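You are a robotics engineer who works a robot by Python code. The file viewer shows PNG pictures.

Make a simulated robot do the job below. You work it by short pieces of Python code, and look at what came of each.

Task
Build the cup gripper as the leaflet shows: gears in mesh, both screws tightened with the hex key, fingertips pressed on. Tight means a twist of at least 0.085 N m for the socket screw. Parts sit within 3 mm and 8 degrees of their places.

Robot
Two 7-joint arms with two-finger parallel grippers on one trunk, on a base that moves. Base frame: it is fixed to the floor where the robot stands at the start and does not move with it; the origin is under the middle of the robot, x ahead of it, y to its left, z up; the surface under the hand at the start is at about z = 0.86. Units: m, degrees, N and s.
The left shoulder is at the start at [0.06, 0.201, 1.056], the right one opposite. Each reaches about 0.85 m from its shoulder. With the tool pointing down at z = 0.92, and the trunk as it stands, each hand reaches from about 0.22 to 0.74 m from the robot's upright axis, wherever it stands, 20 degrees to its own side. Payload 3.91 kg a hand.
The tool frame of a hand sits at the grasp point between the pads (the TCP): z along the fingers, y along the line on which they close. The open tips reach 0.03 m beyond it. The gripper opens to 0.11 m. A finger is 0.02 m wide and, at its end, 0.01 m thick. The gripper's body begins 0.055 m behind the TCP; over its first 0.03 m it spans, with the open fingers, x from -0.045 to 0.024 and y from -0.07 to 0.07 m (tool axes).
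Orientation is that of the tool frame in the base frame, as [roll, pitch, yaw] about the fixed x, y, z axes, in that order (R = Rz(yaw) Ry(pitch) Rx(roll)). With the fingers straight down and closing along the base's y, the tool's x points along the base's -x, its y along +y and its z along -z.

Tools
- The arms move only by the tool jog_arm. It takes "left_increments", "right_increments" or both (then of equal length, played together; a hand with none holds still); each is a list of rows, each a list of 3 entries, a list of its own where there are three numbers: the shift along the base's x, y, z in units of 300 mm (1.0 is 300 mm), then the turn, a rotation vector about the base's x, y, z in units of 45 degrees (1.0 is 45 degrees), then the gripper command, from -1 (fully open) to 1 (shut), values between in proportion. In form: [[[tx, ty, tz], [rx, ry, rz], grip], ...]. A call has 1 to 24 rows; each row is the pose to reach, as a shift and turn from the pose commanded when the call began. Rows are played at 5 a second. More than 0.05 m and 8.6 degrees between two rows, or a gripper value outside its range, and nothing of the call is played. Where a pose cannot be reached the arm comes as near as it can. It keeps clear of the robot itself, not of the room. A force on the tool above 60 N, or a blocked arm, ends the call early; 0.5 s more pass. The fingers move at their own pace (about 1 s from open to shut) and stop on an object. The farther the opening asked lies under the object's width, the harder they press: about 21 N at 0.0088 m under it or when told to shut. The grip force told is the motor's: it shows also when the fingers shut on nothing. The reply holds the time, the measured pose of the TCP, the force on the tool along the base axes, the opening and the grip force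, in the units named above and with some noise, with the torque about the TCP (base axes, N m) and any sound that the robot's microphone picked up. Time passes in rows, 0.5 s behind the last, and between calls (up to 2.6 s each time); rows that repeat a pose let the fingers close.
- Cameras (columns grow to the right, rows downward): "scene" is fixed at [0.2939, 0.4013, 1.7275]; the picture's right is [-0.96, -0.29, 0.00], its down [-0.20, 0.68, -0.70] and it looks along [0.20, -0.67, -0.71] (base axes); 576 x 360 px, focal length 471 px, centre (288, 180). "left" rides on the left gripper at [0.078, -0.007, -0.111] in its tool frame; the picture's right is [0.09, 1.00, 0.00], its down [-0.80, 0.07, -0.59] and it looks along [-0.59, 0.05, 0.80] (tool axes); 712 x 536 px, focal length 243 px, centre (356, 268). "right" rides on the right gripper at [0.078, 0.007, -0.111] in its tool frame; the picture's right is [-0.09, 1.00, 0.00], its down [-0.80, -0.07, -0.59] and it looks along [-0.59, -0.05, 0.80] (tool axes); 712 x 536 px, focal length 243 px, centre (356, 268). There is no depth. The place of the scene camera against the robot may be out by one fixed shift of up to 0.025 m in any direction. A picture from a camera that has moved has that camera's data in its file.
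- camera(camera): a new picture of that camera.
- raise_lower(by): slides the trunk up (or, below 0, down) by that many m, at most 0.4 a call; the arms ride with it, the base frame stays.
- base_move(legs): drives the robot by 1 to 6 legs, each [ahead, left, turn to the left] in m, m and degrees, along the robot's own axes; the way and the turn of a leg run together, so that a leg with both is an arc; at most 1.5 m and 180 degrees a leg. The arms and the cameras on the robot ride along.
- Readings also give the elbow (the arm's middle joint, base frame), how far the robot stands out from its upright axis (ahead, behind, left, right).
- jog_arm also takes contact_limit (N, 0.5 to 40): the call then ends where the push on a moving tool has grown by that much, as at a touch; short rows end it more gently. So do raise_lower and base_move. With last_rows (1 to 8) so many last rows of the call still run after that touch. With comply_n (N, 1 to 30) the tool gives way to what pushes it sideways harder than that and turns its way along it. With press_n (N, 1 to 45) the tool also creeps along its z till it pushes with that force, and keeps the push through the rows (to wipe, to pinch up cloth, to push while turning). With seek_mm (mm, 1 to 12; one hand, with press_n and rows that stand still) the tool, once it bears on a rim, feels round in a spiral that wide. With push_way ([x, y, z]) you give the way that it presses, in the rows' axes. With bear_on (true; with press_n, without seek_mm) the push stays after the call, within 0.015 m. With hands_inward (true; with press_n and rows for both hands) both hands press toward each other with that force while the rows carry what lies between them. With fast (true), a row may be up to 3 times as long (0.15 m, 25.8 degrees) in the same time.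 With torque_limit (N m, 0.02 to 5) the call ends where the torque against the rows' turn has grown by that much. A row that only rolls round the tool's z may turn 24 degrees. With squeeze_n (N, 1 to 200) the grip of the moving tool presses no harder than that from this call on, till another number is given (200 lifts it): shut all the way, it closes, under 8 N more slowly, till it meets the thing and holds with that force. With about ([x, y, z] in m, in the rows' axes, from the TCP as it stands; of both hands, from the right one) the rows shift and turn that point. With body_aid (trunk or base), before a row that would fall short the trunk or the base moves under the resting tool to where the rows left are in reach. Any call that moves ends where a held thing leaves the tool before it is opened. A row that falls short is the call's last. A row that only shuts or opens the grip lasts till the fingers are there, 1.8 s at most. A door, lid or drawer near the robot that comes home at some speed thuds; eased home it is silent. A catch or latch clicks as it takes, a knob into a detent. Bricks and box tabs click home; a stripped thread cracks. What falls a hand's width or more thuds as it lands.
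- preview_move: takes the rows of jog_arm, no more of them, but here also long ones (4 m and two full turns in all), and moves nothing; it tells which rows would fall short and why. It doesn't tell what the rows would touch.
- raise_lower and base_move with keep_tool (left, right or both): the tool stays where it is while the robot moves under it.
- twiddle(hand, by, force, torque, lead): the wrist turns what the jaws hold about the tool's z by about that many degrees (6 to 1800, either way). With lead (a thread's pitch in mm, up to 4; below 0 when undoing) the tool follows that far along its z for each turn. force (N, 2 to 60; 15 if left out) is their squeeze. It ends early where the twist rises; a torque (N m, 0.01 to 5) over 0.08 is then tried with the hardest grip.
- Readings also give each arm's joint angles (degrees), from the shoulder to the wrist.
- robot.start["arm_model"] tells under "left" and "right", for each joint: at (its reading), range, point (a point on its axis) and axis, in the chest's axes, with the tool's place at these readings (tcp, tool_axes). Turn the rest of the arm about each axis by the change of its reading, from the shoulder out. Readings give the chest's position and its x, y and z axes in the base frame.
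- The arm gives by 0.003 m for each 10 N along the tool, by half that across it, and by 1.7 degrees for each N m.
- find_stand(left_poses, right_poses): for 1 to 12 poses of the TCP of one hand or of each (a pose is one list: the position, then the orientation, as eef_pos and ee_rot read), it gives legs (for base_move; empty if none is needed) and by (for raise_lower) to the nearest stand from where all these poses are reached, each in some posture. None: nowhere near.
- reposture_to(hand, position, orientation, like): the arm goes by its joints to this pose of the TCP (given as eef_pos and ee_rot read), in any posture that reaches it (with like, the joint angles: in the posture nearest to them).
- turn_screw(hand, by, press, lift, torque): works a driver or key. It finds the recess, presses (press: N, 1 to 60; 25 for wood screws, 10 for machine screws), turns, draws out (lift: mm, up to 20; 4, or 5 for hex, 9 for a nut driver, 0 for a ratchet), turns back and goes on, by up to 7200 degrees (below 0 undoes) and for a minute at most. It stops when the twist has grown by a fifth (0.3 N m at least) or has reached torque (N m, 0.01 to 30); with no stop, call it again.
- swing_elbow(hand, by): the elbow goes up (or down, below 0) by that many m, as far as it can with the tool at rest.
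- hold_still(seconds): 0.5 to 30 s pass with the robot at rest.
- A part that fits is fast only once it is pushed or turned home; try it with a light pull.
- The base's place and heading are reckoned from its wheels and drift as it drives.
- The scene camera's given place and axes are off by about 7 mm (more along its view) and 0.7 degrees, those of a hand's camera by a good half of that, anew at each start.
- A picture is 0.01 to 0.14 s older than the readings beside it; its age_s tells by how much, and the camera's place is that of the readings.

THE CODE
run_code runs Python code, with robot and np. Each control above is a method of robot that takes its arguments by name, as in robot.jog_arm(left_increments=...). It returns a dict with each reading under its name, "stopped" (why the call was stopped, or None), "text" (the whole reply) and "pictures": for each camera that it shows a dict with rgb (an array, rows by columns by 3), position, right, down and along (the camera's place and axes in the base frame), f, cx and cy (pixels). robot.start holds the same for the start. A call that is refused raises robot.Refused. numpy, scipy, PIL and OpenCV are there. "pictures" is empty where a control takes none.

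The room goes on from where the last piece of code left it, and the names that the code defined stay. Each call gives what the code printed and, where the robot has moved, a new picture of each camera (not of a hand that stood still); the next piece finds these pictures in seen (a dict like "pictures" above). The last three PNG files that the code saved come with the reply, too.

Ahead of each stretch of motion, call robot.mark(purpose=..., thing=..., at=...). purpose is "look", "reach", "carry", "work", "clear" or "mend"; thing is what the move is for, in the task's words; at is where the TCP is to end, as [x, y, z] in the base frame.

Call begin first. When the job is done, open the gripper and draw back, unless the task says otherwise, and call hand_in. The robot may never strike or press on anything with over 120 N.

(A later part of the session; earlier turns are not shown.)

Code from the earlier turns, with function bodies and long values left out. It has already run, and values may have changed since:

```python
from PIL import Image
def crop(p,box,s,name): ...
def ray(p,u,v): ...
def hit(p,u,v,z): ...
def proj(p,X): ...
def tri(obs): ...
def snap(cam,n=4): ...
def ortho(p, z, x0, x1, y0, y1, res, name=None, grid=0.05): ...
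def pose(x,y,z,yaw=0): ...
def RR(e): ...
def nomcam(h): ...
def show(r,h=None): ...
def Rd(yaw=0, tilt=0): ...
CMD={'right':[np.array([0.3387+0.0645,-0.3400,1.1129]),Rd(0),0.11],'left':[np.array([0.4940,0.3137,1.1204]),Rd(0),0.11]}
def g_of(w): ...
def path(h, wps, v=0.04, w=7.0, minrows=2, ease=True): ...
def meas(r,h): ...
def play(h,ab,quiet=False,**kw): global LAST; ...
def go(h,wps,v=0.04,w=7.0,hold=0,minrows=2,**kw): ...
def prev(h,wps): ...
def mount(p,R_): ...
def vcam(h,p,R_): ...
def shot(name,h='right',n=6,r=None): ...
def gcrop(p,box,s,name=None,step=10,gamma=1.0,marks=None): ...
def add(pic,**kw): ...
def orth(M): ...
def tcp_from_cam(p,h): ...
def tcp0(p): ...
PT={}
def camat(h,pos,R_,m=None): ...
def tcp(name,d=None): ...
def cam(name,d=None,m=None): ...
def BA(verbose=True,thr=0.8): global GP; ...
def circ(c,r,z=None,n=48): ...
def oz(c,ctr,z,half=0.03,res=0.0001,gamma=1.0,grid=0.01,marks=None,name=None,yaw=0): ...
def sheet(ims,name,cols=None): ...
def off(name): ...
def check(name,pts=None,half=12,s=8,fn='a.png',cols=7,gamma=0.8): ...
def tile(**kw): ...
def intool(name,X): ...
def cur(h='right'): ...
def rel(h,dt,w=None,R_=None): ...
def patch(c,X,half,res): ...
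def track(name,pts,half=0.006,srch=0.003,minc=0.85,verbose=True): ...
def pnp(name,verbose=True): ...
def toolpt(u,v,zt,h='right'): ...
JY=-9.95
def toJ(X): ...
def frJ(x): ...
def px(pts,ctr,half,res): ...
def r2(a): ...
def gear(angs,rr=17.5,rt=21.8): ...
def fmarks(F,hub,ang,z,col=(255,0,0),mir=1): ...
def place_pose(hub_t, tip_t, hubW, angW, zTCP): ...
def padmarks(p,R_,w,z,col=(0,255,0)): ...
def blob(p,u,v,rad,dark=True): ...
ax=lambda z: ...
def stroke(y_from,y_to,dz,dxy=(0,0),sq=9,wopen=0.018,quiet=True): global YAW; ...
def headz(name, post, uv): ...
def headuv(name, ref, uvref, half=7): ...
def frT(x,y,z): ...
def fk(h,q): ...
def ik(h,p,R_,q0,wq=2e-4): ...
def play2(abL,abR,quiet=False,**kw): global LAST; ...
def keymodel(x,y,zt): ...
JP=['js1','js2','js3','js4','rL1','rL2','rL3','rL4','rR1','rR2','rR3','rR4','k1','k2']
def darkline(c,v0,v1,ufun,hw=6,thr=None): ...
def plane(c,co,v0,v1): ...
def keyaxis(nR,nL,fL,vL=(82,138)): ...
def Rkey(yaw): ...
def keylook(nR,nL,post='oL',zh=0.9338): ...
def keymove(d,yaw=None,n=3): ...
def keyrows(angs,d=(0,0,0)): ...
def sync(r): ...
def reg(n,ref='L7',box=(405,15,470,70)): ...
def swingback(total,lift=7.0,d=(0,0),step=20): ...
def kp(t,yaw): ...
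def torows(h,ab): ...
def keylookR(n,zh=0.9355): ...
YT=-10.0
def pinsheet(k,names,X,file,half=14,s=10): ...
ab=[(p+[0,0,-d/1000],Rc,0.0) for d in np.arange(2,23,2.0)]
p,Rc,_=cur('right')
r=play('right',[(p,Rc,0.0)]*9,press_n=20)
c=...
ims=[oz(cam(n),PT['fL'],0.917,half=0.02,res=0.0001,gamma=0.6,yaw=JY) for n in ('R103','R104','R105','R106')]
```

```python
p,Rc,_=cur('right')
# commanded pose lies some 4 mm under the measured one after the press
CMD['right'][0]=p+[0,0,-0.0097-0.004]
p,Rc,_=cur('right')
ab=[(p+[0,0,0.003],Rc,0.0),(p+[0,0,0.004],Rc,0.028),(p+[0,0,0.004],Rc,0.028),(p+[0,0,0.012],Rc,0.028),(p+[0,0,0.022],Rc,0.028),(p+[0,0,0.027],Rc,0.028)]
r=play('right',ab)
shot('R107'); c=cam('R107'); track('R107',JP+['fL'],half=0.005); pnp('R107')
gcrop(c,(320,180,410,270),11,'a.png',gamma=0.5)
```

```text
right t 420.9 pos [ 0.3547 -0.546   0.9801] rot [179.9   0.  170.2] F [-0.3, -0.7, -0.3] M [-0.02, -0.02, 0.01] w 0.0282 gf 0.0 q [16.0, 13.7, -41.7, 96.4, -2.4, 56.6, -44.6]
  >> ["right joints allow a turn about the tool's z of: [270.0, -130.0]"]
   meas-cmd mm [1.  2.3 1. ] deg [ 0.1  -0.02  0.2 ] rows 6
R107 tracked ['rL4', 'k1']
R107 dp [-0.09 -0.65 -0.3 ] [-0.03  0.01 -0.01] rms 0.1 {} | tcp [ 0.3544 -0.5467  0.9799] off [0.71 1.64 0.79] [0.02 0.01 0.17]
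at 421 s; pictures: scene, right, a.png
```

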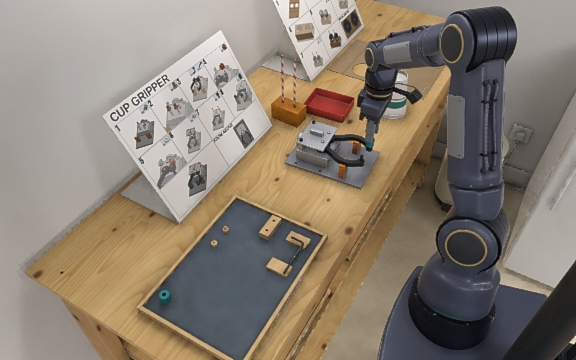

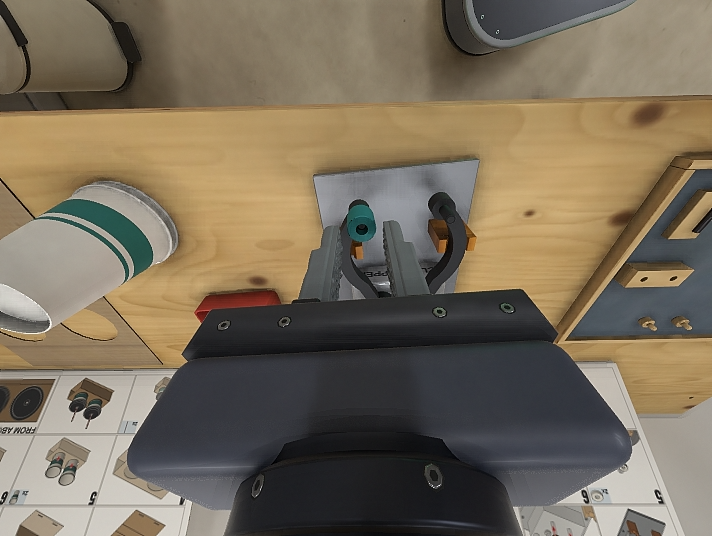

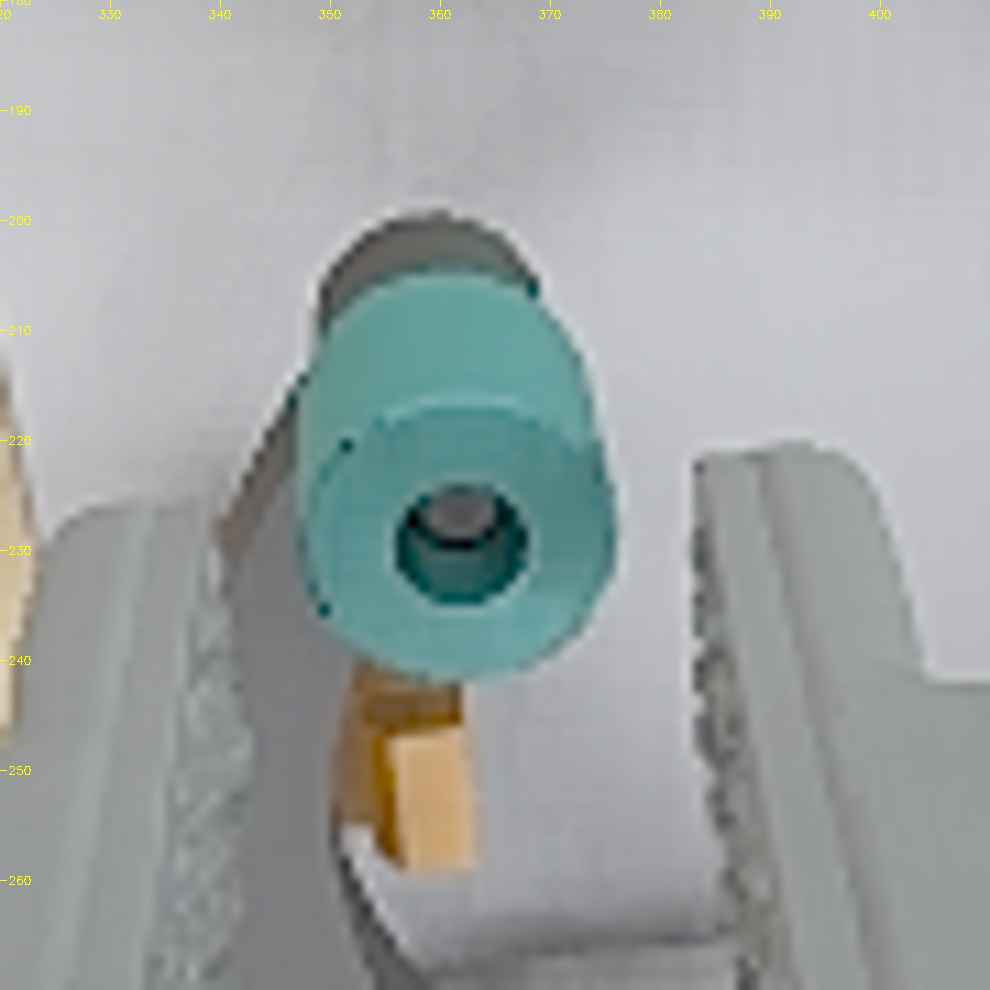

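```python
for z in (38,40,42,44): print(z,toolpt(362.0,229.6,z),np.linalg.norm(toolpt(347.3,230,z)-toolpt(376.2,229,z))/2)
p,Rc,_=cur('right')
ab=[(p+[0,0,-0.002],Rc,0.012),(p+[0,0,-0.004],Rc,0.0),(p+[0,0,-0.006],Rc,0.0),(p+[0,0,-0.007],Rc,0.0)]
r=play('right',ab)
p,Rc,_=cur('right')
r=play('right',[(p,Rc,0.0)]*10,press_n=28)
print([l for l in r['text'].split('\n') if 'mean' in l or 'click' in l or 'sound' in l])
shot('R108'); c=cam('R108'); track('R108',JP+['fL'],half=0.005); pnp('R108')
gcrop(c,(320,180,410,270),11,'a.png',gamma=0.5)
```

```text
38 [ 1.04983391  0.25786139 38.        ] 10.275456046079194
40 [-8.13572437e-03  2.01735716e-01  4.00000000e+01] 10.408182510967
42 [-1.06610536  0.14561004 42.        ] 10.540908975854808
44 [-2.124075    0.08948436 44.        ] 10.673635440742613
right t 421.9 pos [ 0.3544 -0.5457  0.9722] rot [ 1.799e+02 -1.000e-01  1.702e+02] F [-0.4, 0.4, 1.5] M [0.0, 0.01, 0.01] w 0.0 gf 16.5 q [16.6, 14.5, -41.5, 97.1, -1.9, 55.3, -45.1]
  >> ["right joints allow a turn about the tool's z of: [270.0, -130.0]"]
   meas-cmd mm [0.7 2.6 0.1] deg [0.12 0.08 0.2 ] rows 4
right t 424.1 pos [ 0.3544 -0.5459  0.9692] rot [-179.4    0.5  170.2] F [-2.3, 4.0, 28.0] M [-0.13, 0.02, 0.03] w 0.0 gf 16.1 q [17.0, 14.9, -41.4, 97.5, -1.5, 53.8, -45.4]
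  >> ["right joints allow a turn about the tool's z of: [270.0, -130.0]", 'heard: snap']
   meas-cmd mm [ 0.7  2.4 -2.9] deg [-0.68 -0.39  0.2 ] rows 10
['left_mean force: [-0.09, 0.03, 0.11]', 'right_mean force: [-1.7, 3.09, 22.81]']
R108 tracked ['rL4', 'k1']
R108 dp [-0.33 -0.16 -0.31] [-0.01  0.02  0.01] rms 0.07 {} | tcp [ 0.3539 -0.5459  0.9692] off [ 0.2   2.41 -2.86] [-0.63 -0.4   0.17]
at 424 s; pictures: scene, right, a.png
```

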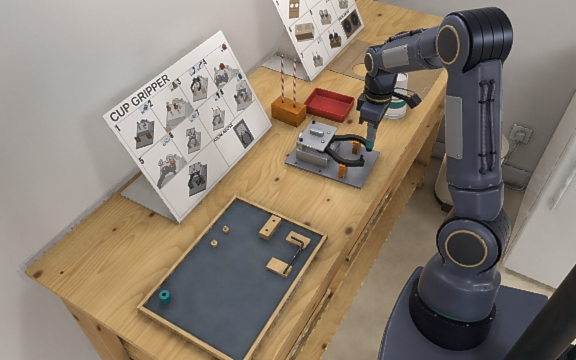

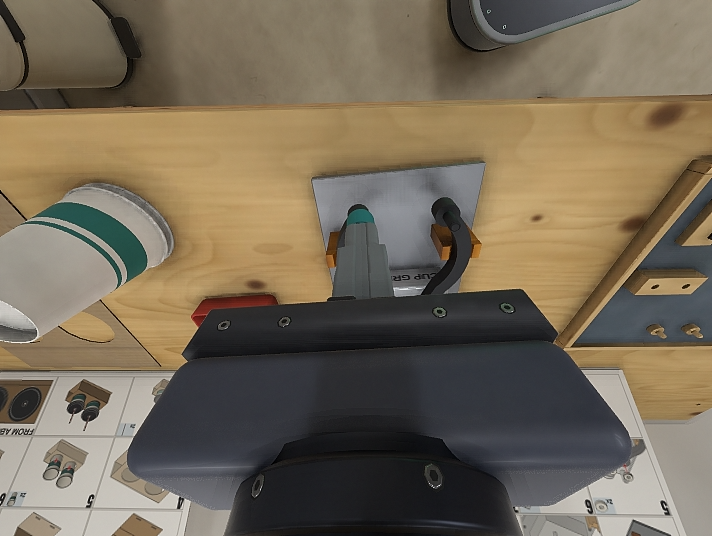

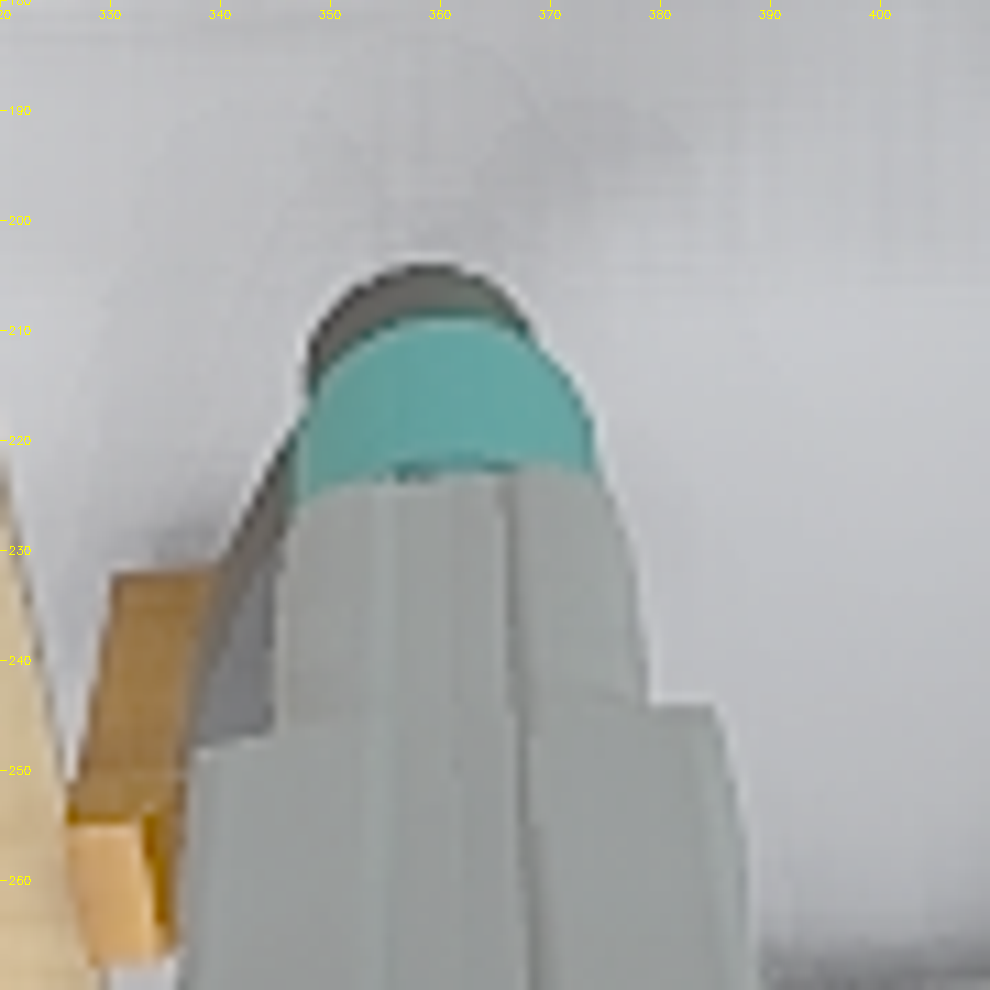

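```python
CMD['right'][0]=CMD['right'][0]+[0,0,-0.0029-0.008]
p,Rc,_=cur('right')
robot.mark(purpose='clear',thing='fingertip',at=[float(p[0]),float(p[1]),0.99])
ab=[(p+[0,0,0.005],Rc,0.0),(p+[0,0,0.012],Rc,0.0),(p+[0,0,0.021],Rc,0.02),(p+[0,0,0.028],Rc,0.034)]
r=play('right',ab)
shot('R109'); c=cam('R109'); track('R109',JP+['fL'],half=0.005); pnp('R109')
gcrop(c,(320,175,410,265),11,'a.png',gamma=0.5)
```

```text
right t 425.5 pos [ 0.3545 -0.5471  0.9854] rot [-1.798e+02  1.000e-01  1.702e+02] F [-0.4, 0.3, -0.1] M [0.01, 0.01, 0.0] w 0.0341 gf 0.0 q [15.5, 12.7, -41.6, 96.4, -3.5, 57.1, -43.9]
  >> ["right joints allow a turn about the tool's z of: [270.0, -130.0]"]
   meas-cmd mm [ 0.8  1.2 -3.8] deg [-0.21 -0.06  0.2 ] rows 4
R109 tracked ['rL4', 'k1', 'fL']
R109 dp [-0.56  0.26 -0.14] [0.01 0.03 0.04] rms 0.06 {} | tcp [ 0.3537 -0.5466  0.9859] off [-0.    1.73 -3.3 ] [-0.25 -0.11  0.22]
at 426 s; pictures: scene, right, a.png
```

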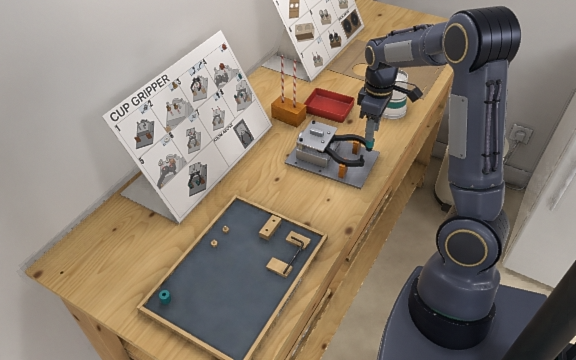

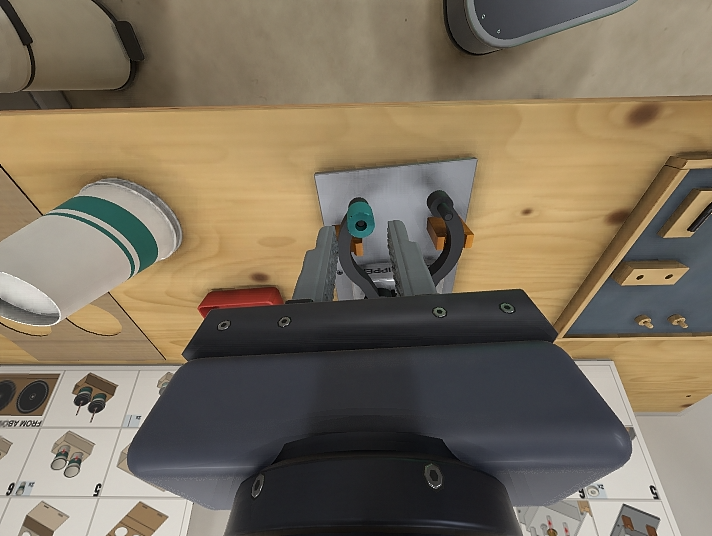

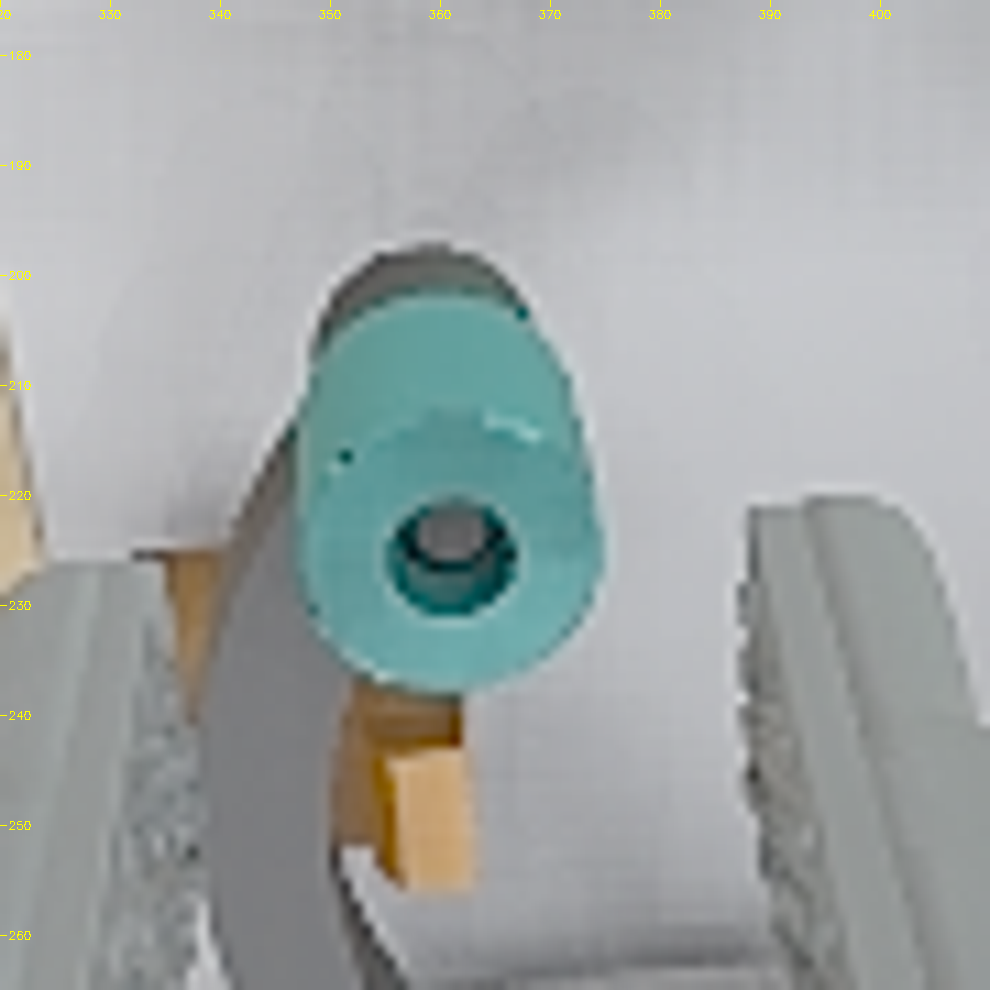

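```python
X2=hit(cam('R100'),343.0,264.7,0.8895); X2b=hit(cam('R101'),341.7,289.3,0.8895); print(X2,X2b)
CMD['right'][0]=CMD['right'][0]+[0,0,-0.003]
p,Rc,_=cur('right')
h2=np.array([X2[0]-0.0002,X2[1]-0.0008,0.945])
wps=[(p+[0.012,0.025,0.022],Rd(YT),0.034),(h2+[-0.02,-0.04,0.055],Rd(YT),0.034),(h2+[0,0,0.012],Rd(YT),0.034)]
ab=path('right',wps,v=0.042)
sv=CMD['right']; CMD['right']=list(wps[-1]); ab+=path('right',[(h2,Rd(YT),0.034)],v=0.006,ease=False); CMD['right']=sv
ab+=[ab[-1]]
pv=robot.preview_move(right_increments=torows('right',ab[:24])); print(len(ab),pv['text'])
if 'every row' in pv['text']:
    robot.mark(purpose='reach',thing='fingertip',at=[float(h2[0]),float(h2[1]),0.9085])
    r=play('right',ab)
    shot('R110'); c=cam('R110')
    gcrop(c,(310,180,420,290),8,'a.png',marks=[(proj(c,X2),(255,0,0))])
    print(intool('R110',X2)*1e3)
```

```text
[ 0.68089    -0.01285166  0.8895    ] [ 0.68209788 -0.01280837  0.8895    ]
22 every row is in reach
right t 430.8 pos [ 0.6791 -0.0116  0.9457] rot [-179.7    0.2  170.2] F [0.7, -0.3, 0.4] M [0.0, 0.0, 0.01] w 0.0341 gf 0.0 q [-27.9, 65.3, -18.0, 48.9, -3.0, 73.7, 30.0]
  >> ["right joints allow a turn about the tool's z of: [160.0, -220.0]"]
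   meas-cmd mm [-1.6  2.1  0.7] deg [-0.33 -0.15  0.2 ] rows 22
[-1.4673232  -0.53967164 55.85814113]
at 431 s; pictures: scene, right, a.png
```

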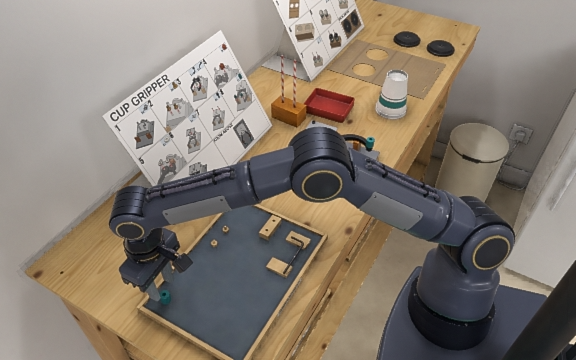

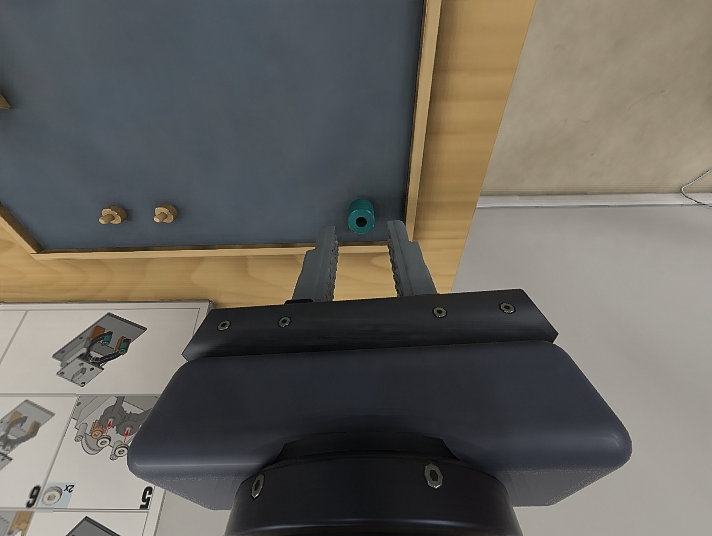

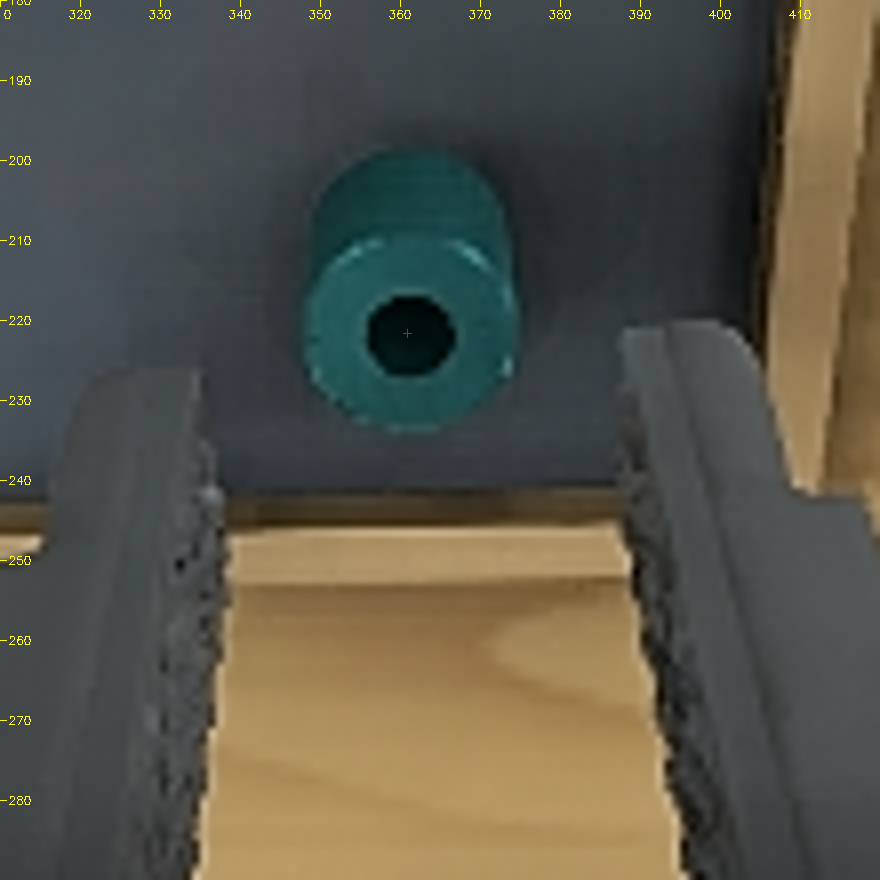

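```python
d=toolpt(361.4,221.9,55.9); print(d)
tg=rel('right',(d[0]*0.8,d[1]*0.8,35.9),0.030)
ab=path('right',[tg],v=0.011); ab+=[ab[-1]]
r=play('right',ab)
shot('R111'); c=cam('R111')
g=c['rgb'].astype(float); m=(g[...,1]<45)&(g[...,0]<25); sub=np.zeros_like(m); sub[234:256,352:374]=m[234:256,352:374]
vv,uu=np.nonzero(sub); print(len(uu),uu.mean()+.5,vv.mean()+.5); e=toolpt(uu.mean()+.5,vv.mean()+.5,20); print(e)
A=gcrop(c,(320,195,410,285),8)
if np.hypot(e[0],e[1])<1.5 and 70<len(uu)<170:
    p,Rc,_=cur('right')
    r=play('right',[(p,Rc,0.0)]*2); shot('R112')
    if 0.017<r['right_grip_width']<0.0225:
        hv=np.array([PT['fL'][0]-0.0005,PT['fL'][1]-0.0016,0.9354+0.032+0.0425])
        wps=[(p+[0,0,0.035],Rc,0),(p+[-0.04,-0.06,0.10],Rd(YT),0),(hv+[0.006,0.014,0.008],Rd(YT),0)]
        ab=path('right',wps,v=0.042)
        sv=CMD['right']; CMD['right']=list(wps[-1]); ab+=path('right',[(hv,Rd(YT),0)],v=0.009,ease=False); CMD['right']=sv
        ab+=[ab[-1]]*2
        robot.mark(purpose='carry',thing='fingertip',at=[float(hv[0]),float(hv[1]),0.965])
        r=play('right',ab)
        shot('R113'); track('R113',JP); c=cam('R113')
        gcrop(c,(270,170,420,280),8,'b.png',gamma=0.6,marks=[(proj(c,circ(PT['fL'],0.003)),(255,0,0),'c')])
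Image.fromarray(A).save('a.png')
```

```text
[-1.71133199 -0.16777742 55.9       ]
right t 432.4 pos [ 0.682  -0.0117  0.9081] rot [-1.800e+02  1.000e-01  1.702e+02] F [0.8, 0.2, 0.2] M [0.0, 0.03, -0.01] w 0.0303 gf 0.1 q [-26.7, 67.8, -17.6, 50.5, -2.8, 69.1, 29.8]
  >> ["right joints allow a turn about the tool's z of: [160.0, -220.0]"]
   meas-cmd mm [-0.   2.3 -1. ] deg [-0.02 -0.1   0.2 ] rows 7
188 364.86170212765956 246.71808510638297
[-2.18169226  1.6214538  20.        ]
at 432 s; pictures: scene, right, a.png
```

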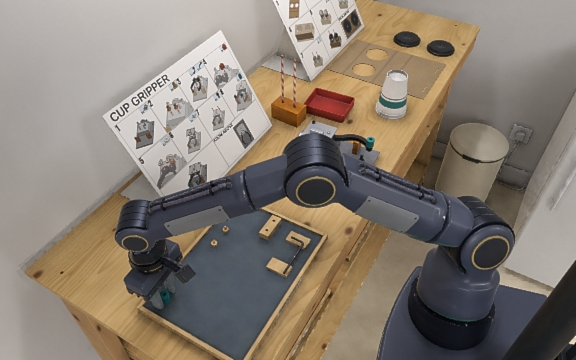

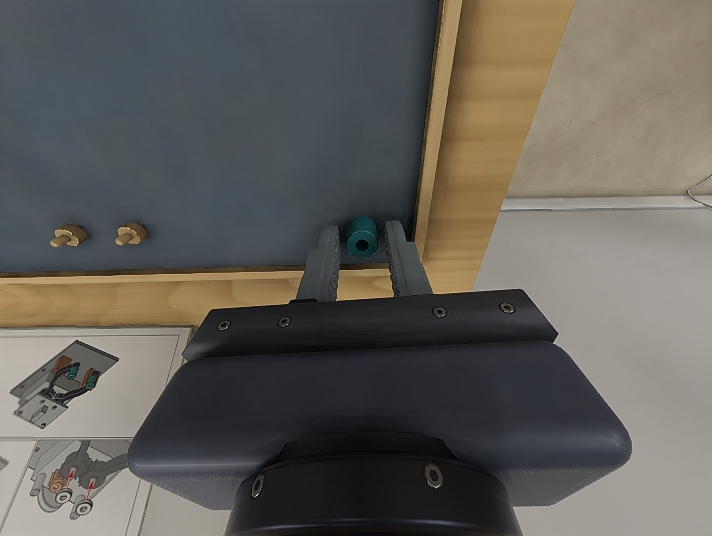

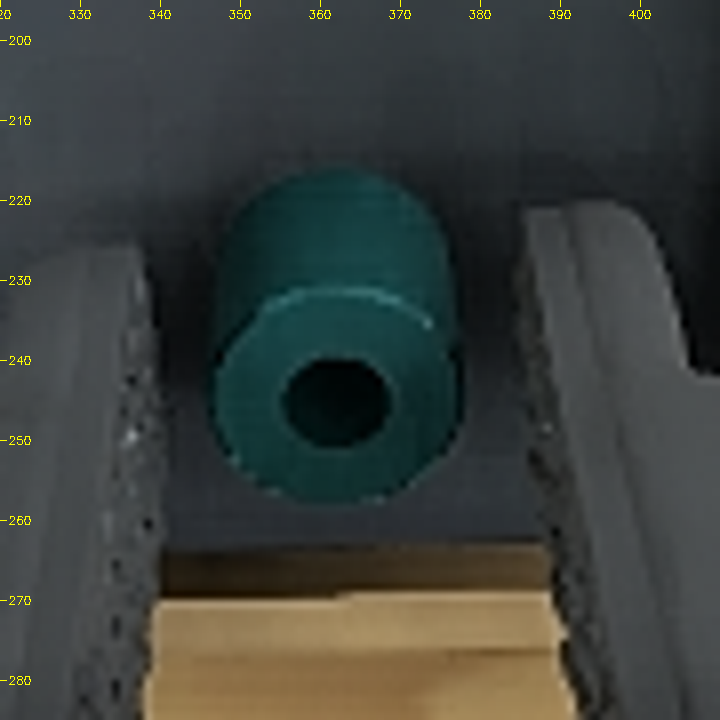

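```python
print(toolpt(362.1,245.3,19))
p,Rc,_=cur('right')
r=play('right',[(p,Rc,0.0)]*2); shot('R112')
if 0.017<r['right_grip_width']<0.0225:
    hv=np.array([PT['fL'][0]-0.0005,PT['fL'][1]-0.0016,0.9354+0.032+0.0415])
    wps=[(p+[0,0,0.035],Rc,0),(p+[-0.04,-0.06,0.10],Rd(YT),0),(hv+[0.006,0.014,0.008],Rd(YT),0)]
    ab=path('right',wps,v=0.042)
    sv=CMD['right']; CMD['right']=list(wps[-1]); ab+=path('right',[(hv,Rd(YT),0)],v=0.009,ease=False); CMD['right']=sv
    ab+=[ab[-1]]*2
    robot.mark(purpose='carry',thing='fingertip',at=[float(hv[0]),float(hv[1]),0.965])
    r=play('right',ab)
    shot('R113'); track('R113',JP); c=cam('R113')
    gcrop(c,(260,170,410,280),8,'b.png',gamma=0.6,marks=[(proj(c,circ(PT['fL'],0.003)),(255,0,0),'c')])
```

```text
[-0.31095013 -0.06947912 19.        ]
right t 433.4 pos [ 0.6823 -0.0122  0.9084] rot [-1.800e+02  1.000e-01  1.702e+02] F [-0.3, 0.2, 0.3] M [-0.01, 0.0, 0.0] w 0.0198 gf 21.0 q [-26.6, 67.8, -17.7, 50.4, -2.9, 69.3, 29.8]
  >> ["right joints allow a turn about the tool's z of: [160.0, -220.0]"]
   meas-cmd mm [ 0.3  1.8 -0.7] deg [-0.02 -0.1   0.2 ] rows 2
right t 438.3 pos [ 0.3645 -0.484   1.0088] rot [-1.800e+02  1.000e-01  1.702e+02] F [-0.6, -0.4, -0.2] M [0.02, 0.03, 0.0] w 0.0198 gf 20.6 q [4.3, 4.4, -39.6, 103.7, -13.4, 59.5, -28.2]
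  >> ["right joints allow a turn about the tool's z of: [270.0, -140.0]"]
   meas-cmd mm [-0.7  1.1 -0.1] deg [-0.02 -0.1   0.2 ] rows 21
R113 tracked ['k1']
at 438 s; pictures: scene, right, b.png
```

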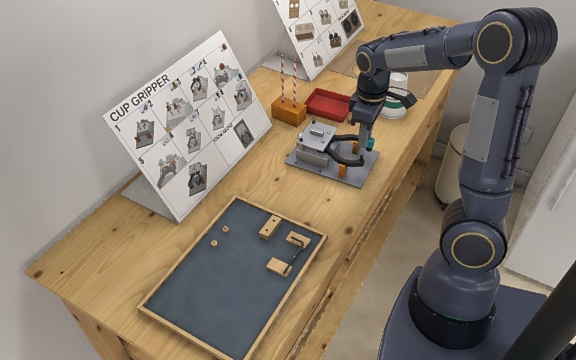

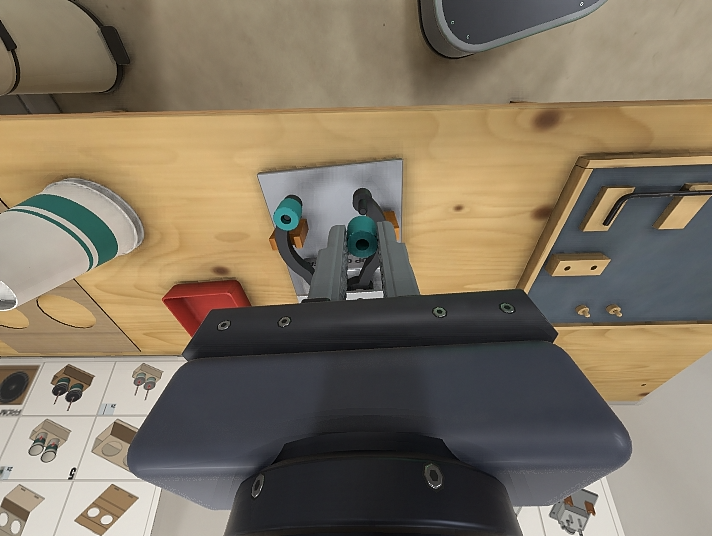

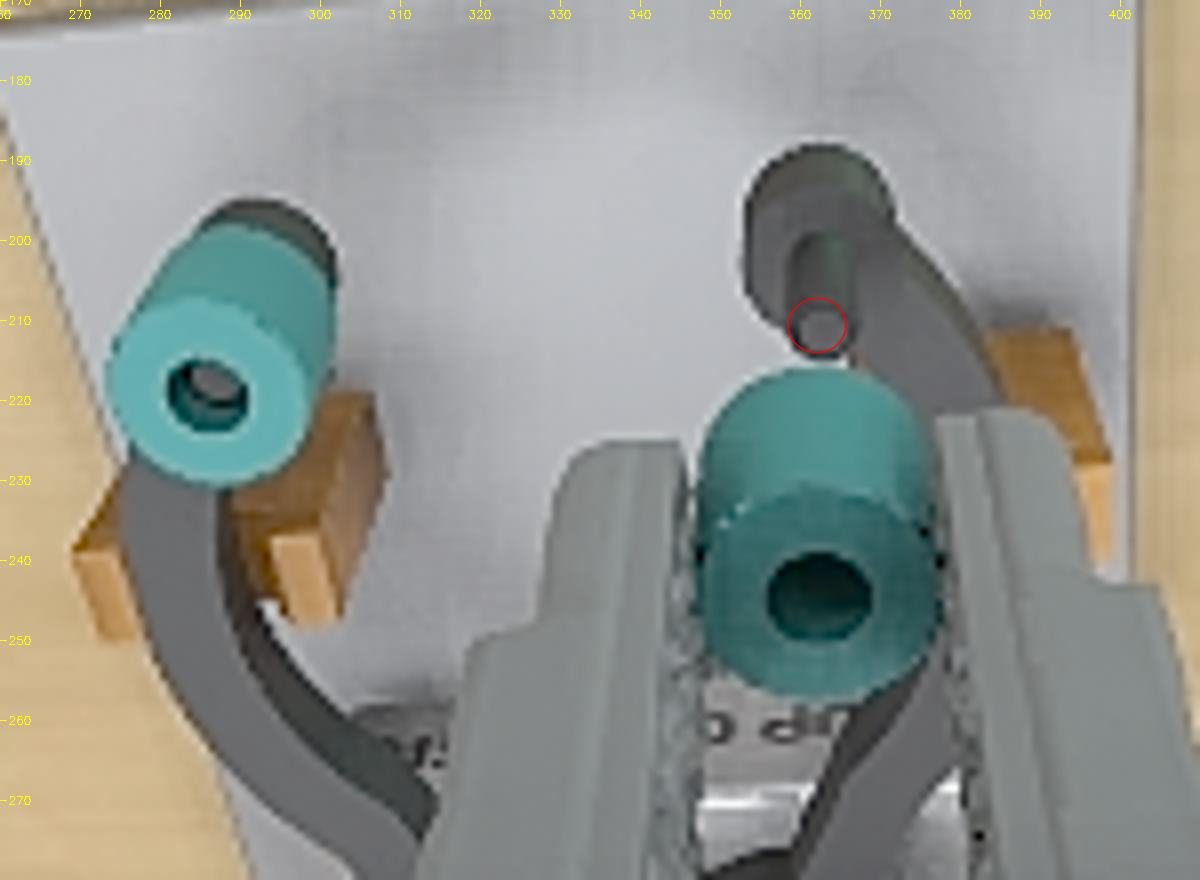

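```python
add('R113',fL=(362.8,211.2)); pnp('R113'); c=cam('R113')
PT['tipR']=hit(c,285.9,219.3,0.9385); add('R113',tipR=(285.9,219.3)); print(toJ(PT['tipR']))
top=toolpt(362.5,244.5,19.5); print('top',top,'edge',toolpt(361.8,216.0,41.6))
pinw=hit(c,362.8,211.2,PT['fL'][2]); pin=intool('R113',pinw)*1e3; print('pin in tool',pin,(pinw-PT['fL'])*1e3)
FT=np.array([top[0],top[1],41.6])
d=pin-FT-[0,0,3.0]; print(d)
r=go('right',[rel('right',d)],v=0.009,hold=3)
shot('R114'); track('R114',JP+['tipR'],half=0.006); pnp('R114'); c=cam('R114')
print('pin-part',intool('R114',pinw)*1e3-FT)
P0=pinw.copy(); P0[2]=0.917
gcrop(c,(310,170,420,280),9,'a.png',gamma=0.6,marks=[(proj(c,circ(P0,0.0037)),(255,0,0),'c'),(proj(c,circ(P0,0.0085)),(255,0,0),'c')])
```

```text
R113 dp [-0.43 -0.34 -0.23] [-0.03  0.04  0.02] rms 0.11 {} | tcp [ 0.3646 -0.4845  1.0091] off [-0.66  0.6   0.19] [-0.07 -0.09  0.21]
[-111.20634411  -32.8942978   938.5       ]
top [-0.03334483  0.22256957 19.5       ] edge [ 9.78556254  0.87946995 41.6       ]
pin in tool [-0.82072703  1.30480625 73.69218729] [-0.0146969   0.05751027  0.        ]
[-0.7873822   1.08223668 29.09218729]
right t 440.2 pos [ 0.3668 -0.4825  0.9786] rot [-1.800e+02  1.000e-01  1.702e+02] F [0.5, -0.4, 0.1] M [0.01, 0.0, 0.01] w 0.0198 gf 21.1 q [6.3, 8.0, -39.9, 106.1, -10.8, 53.7, -30.2]
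  >> ["right joints allow a turn about the tool's z of: [270.0, -140.0]"]
   meas-cmd mm [ 0.6  1.6 -1.2] deg [-0.02 -0.1   0.2 ] rows 9
R114 tracked ['k1', 'tipR']
R114 dp [ 0.27 -0.03  0.08] [-0.02  0.02  0.05] rms 0.14 {} | tcp [ 0.3666 -0.4827  0.9794] off [ 0.41  1.46 -0.42] [-0.05 -0.03  0.16]
pin-part [ 0.81410846 -1.06066722  2.39283205]
at 440 s; pictures: scene, right, a.png
```

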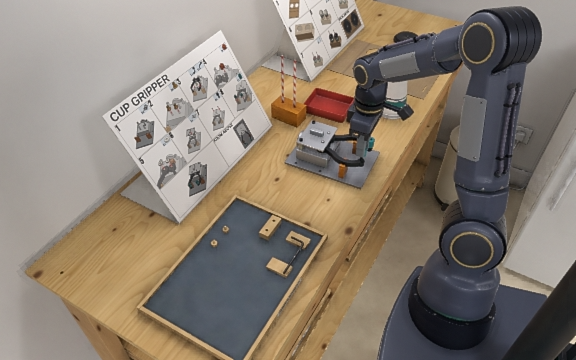

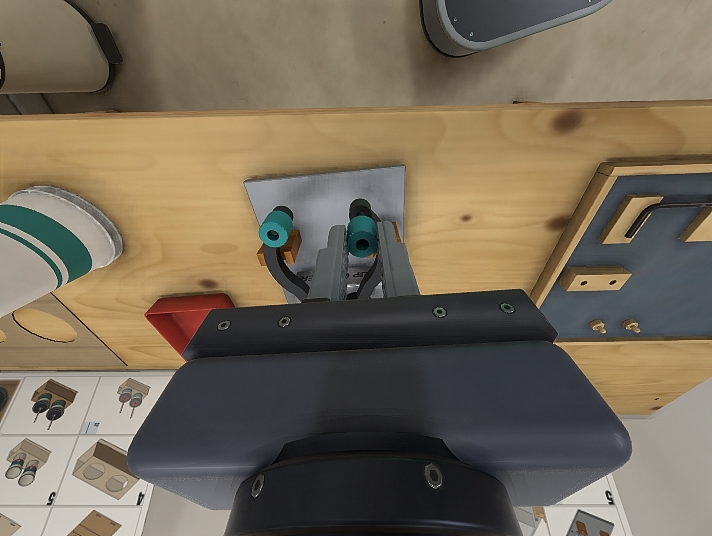

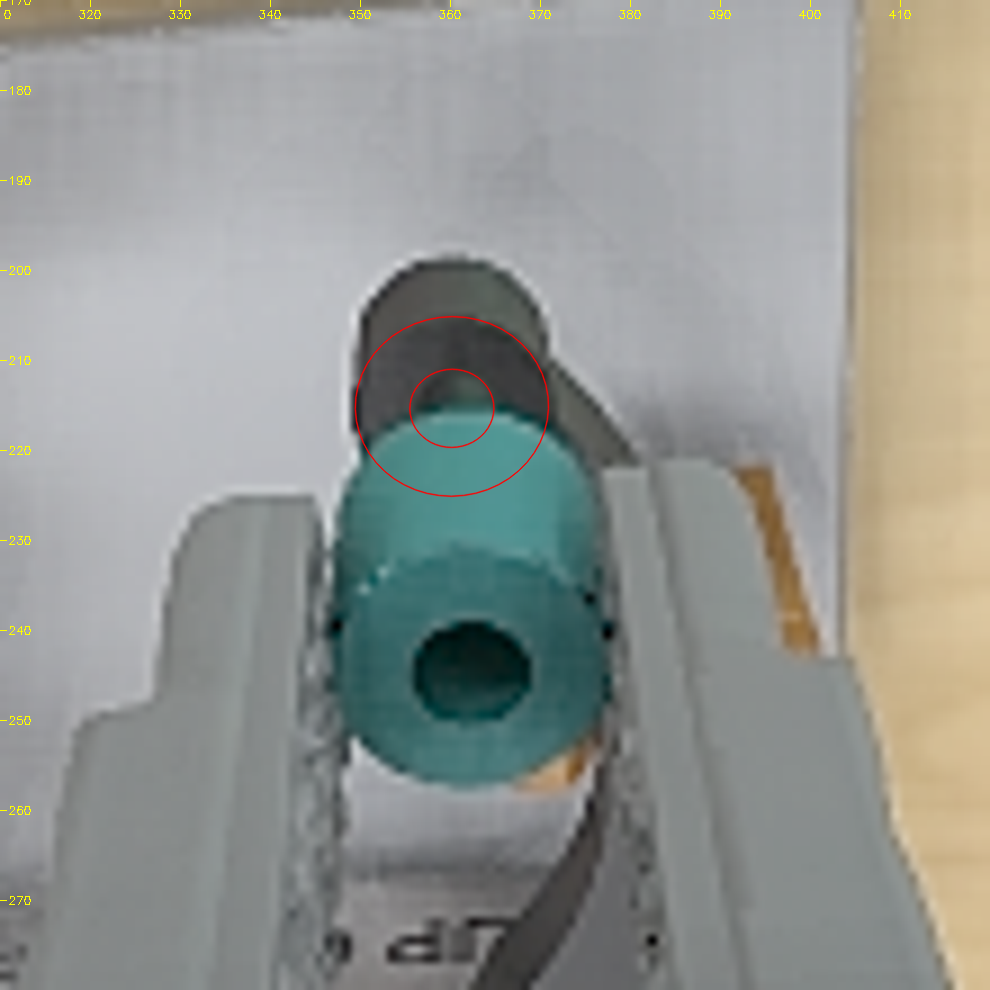

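```python
p,Rc,_=cur('right')
robot.mark(purpose='work',thing='fingertip',at=[float(p[0]),float(p[1]),0.9595])
ab=[rel('right',(0.55,-0.75,d)) for d in [0.3,1.0]+list(np.arange(3,22,2.0))]
r=play('right',ab,contact_limit=8)
if r['stopped']: CMD['right'][0][2]=r['right_eef_pos'][2]
shot('R115'); c=cam('R115')
gcrop(c,(310,170,420,280),9,'a.png',gamma=0.6)
```

```text
right t 443.2 pos [ 0.3661 -0.484   0.9633] rot [-1.800e+02  1.000e-01  1.703e+02] F [-0.3, 1.1, 2.2] M [0.04, -0.06, 0.03] w 0.0198 gf 20.5 q [4.7, 10.7, -43.9, 107.2, -7.7, 50.5, -33.2]
STOPPED: stopped in row 12 (right hand): the force on the tool changed by as much as was asked; the commanded pose now lies on the row's line, as far along as the tool got
  >> ["right joints allow a turn about the tool's z of: [260.0, -140.0]", "stopped in row 12 (right hand): the force on the tool changed by as much as was asked; the commanded pose now lies on the row's line, as far along as the tool got"]
   meas-cmd mm [0.6 0.8 4.5] deg [-0.02 -0.1   0.3 ] rows 12
at 443 s; pictures: scene, right, a.png
```

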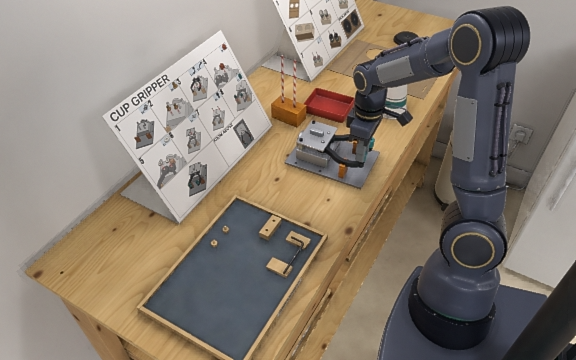

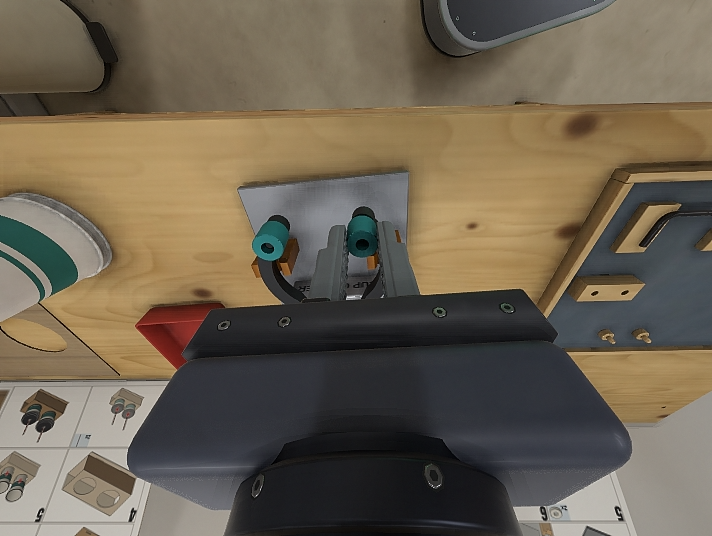

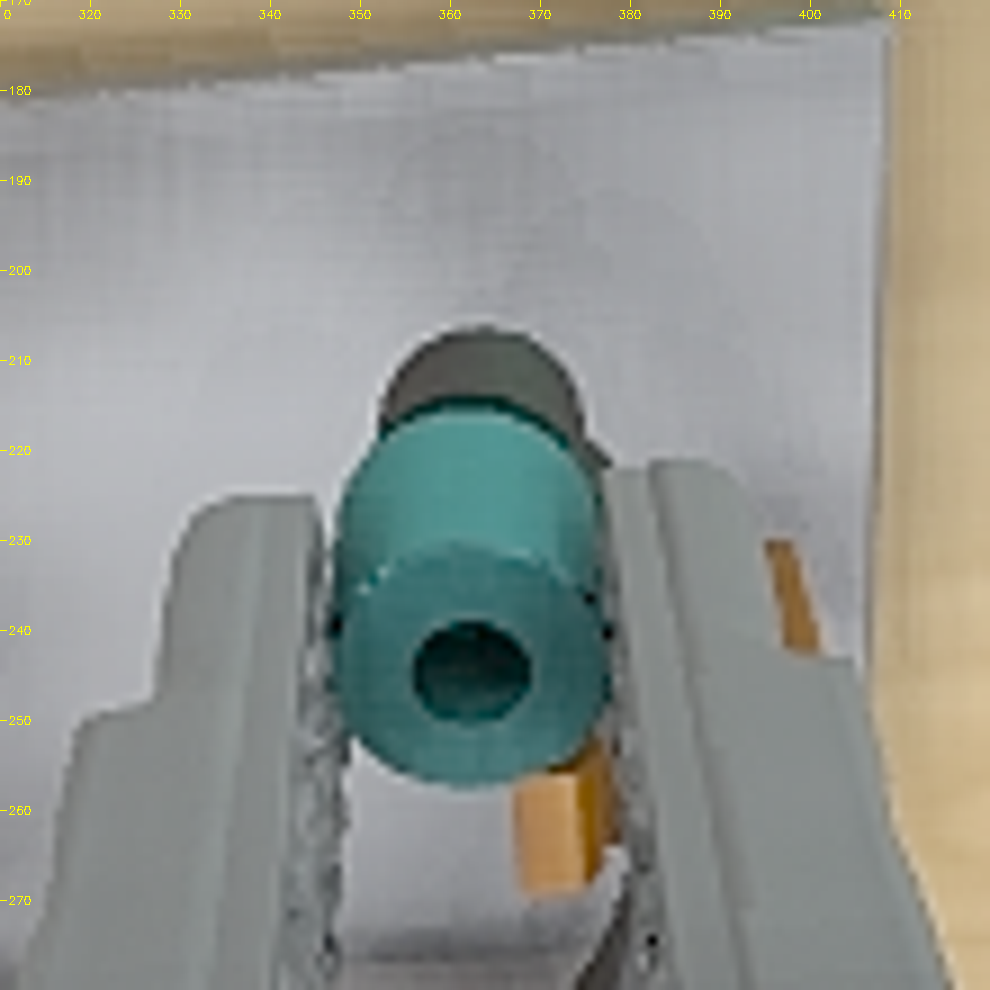

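```python
p,Rc,_=cur('right')
ab=[(p,Rc,0.028),(p,Rc,0.028),(p+[0,0,0.007],Rc,0.028),(p+[0,0,0.015],Rc,0.028),(p+[0,0,0.0185],Rc,0.028)]
r=play('right',ab)
shot('R116'); c=cam('R116')
gcrop(c,(320,180,410,270),11,'a.png',gamma=0.5)
```

```text
right t 445.1 pos [ 0.3649 -0.4833  0.9799] rot [-1.800e+02  1.000e-01  1.703e+02] F [1.1, 0.1, -0.2] M [0.01, -0.02, 0.02] w 0.0278 gf 0.1 q [2.9, 8.2, -43.8, 105.9, -9.9, 54.0, -31.1]
  >> ["right joints allow a turn about the tool's z of: [270.0, -140.0]"]
   meas-cmd mm [-0.6  1.5 -1.9] deg [-0.02 -0.1   0.3 ] rows 5
at 445 s; pictures: scene, right, a.png
```

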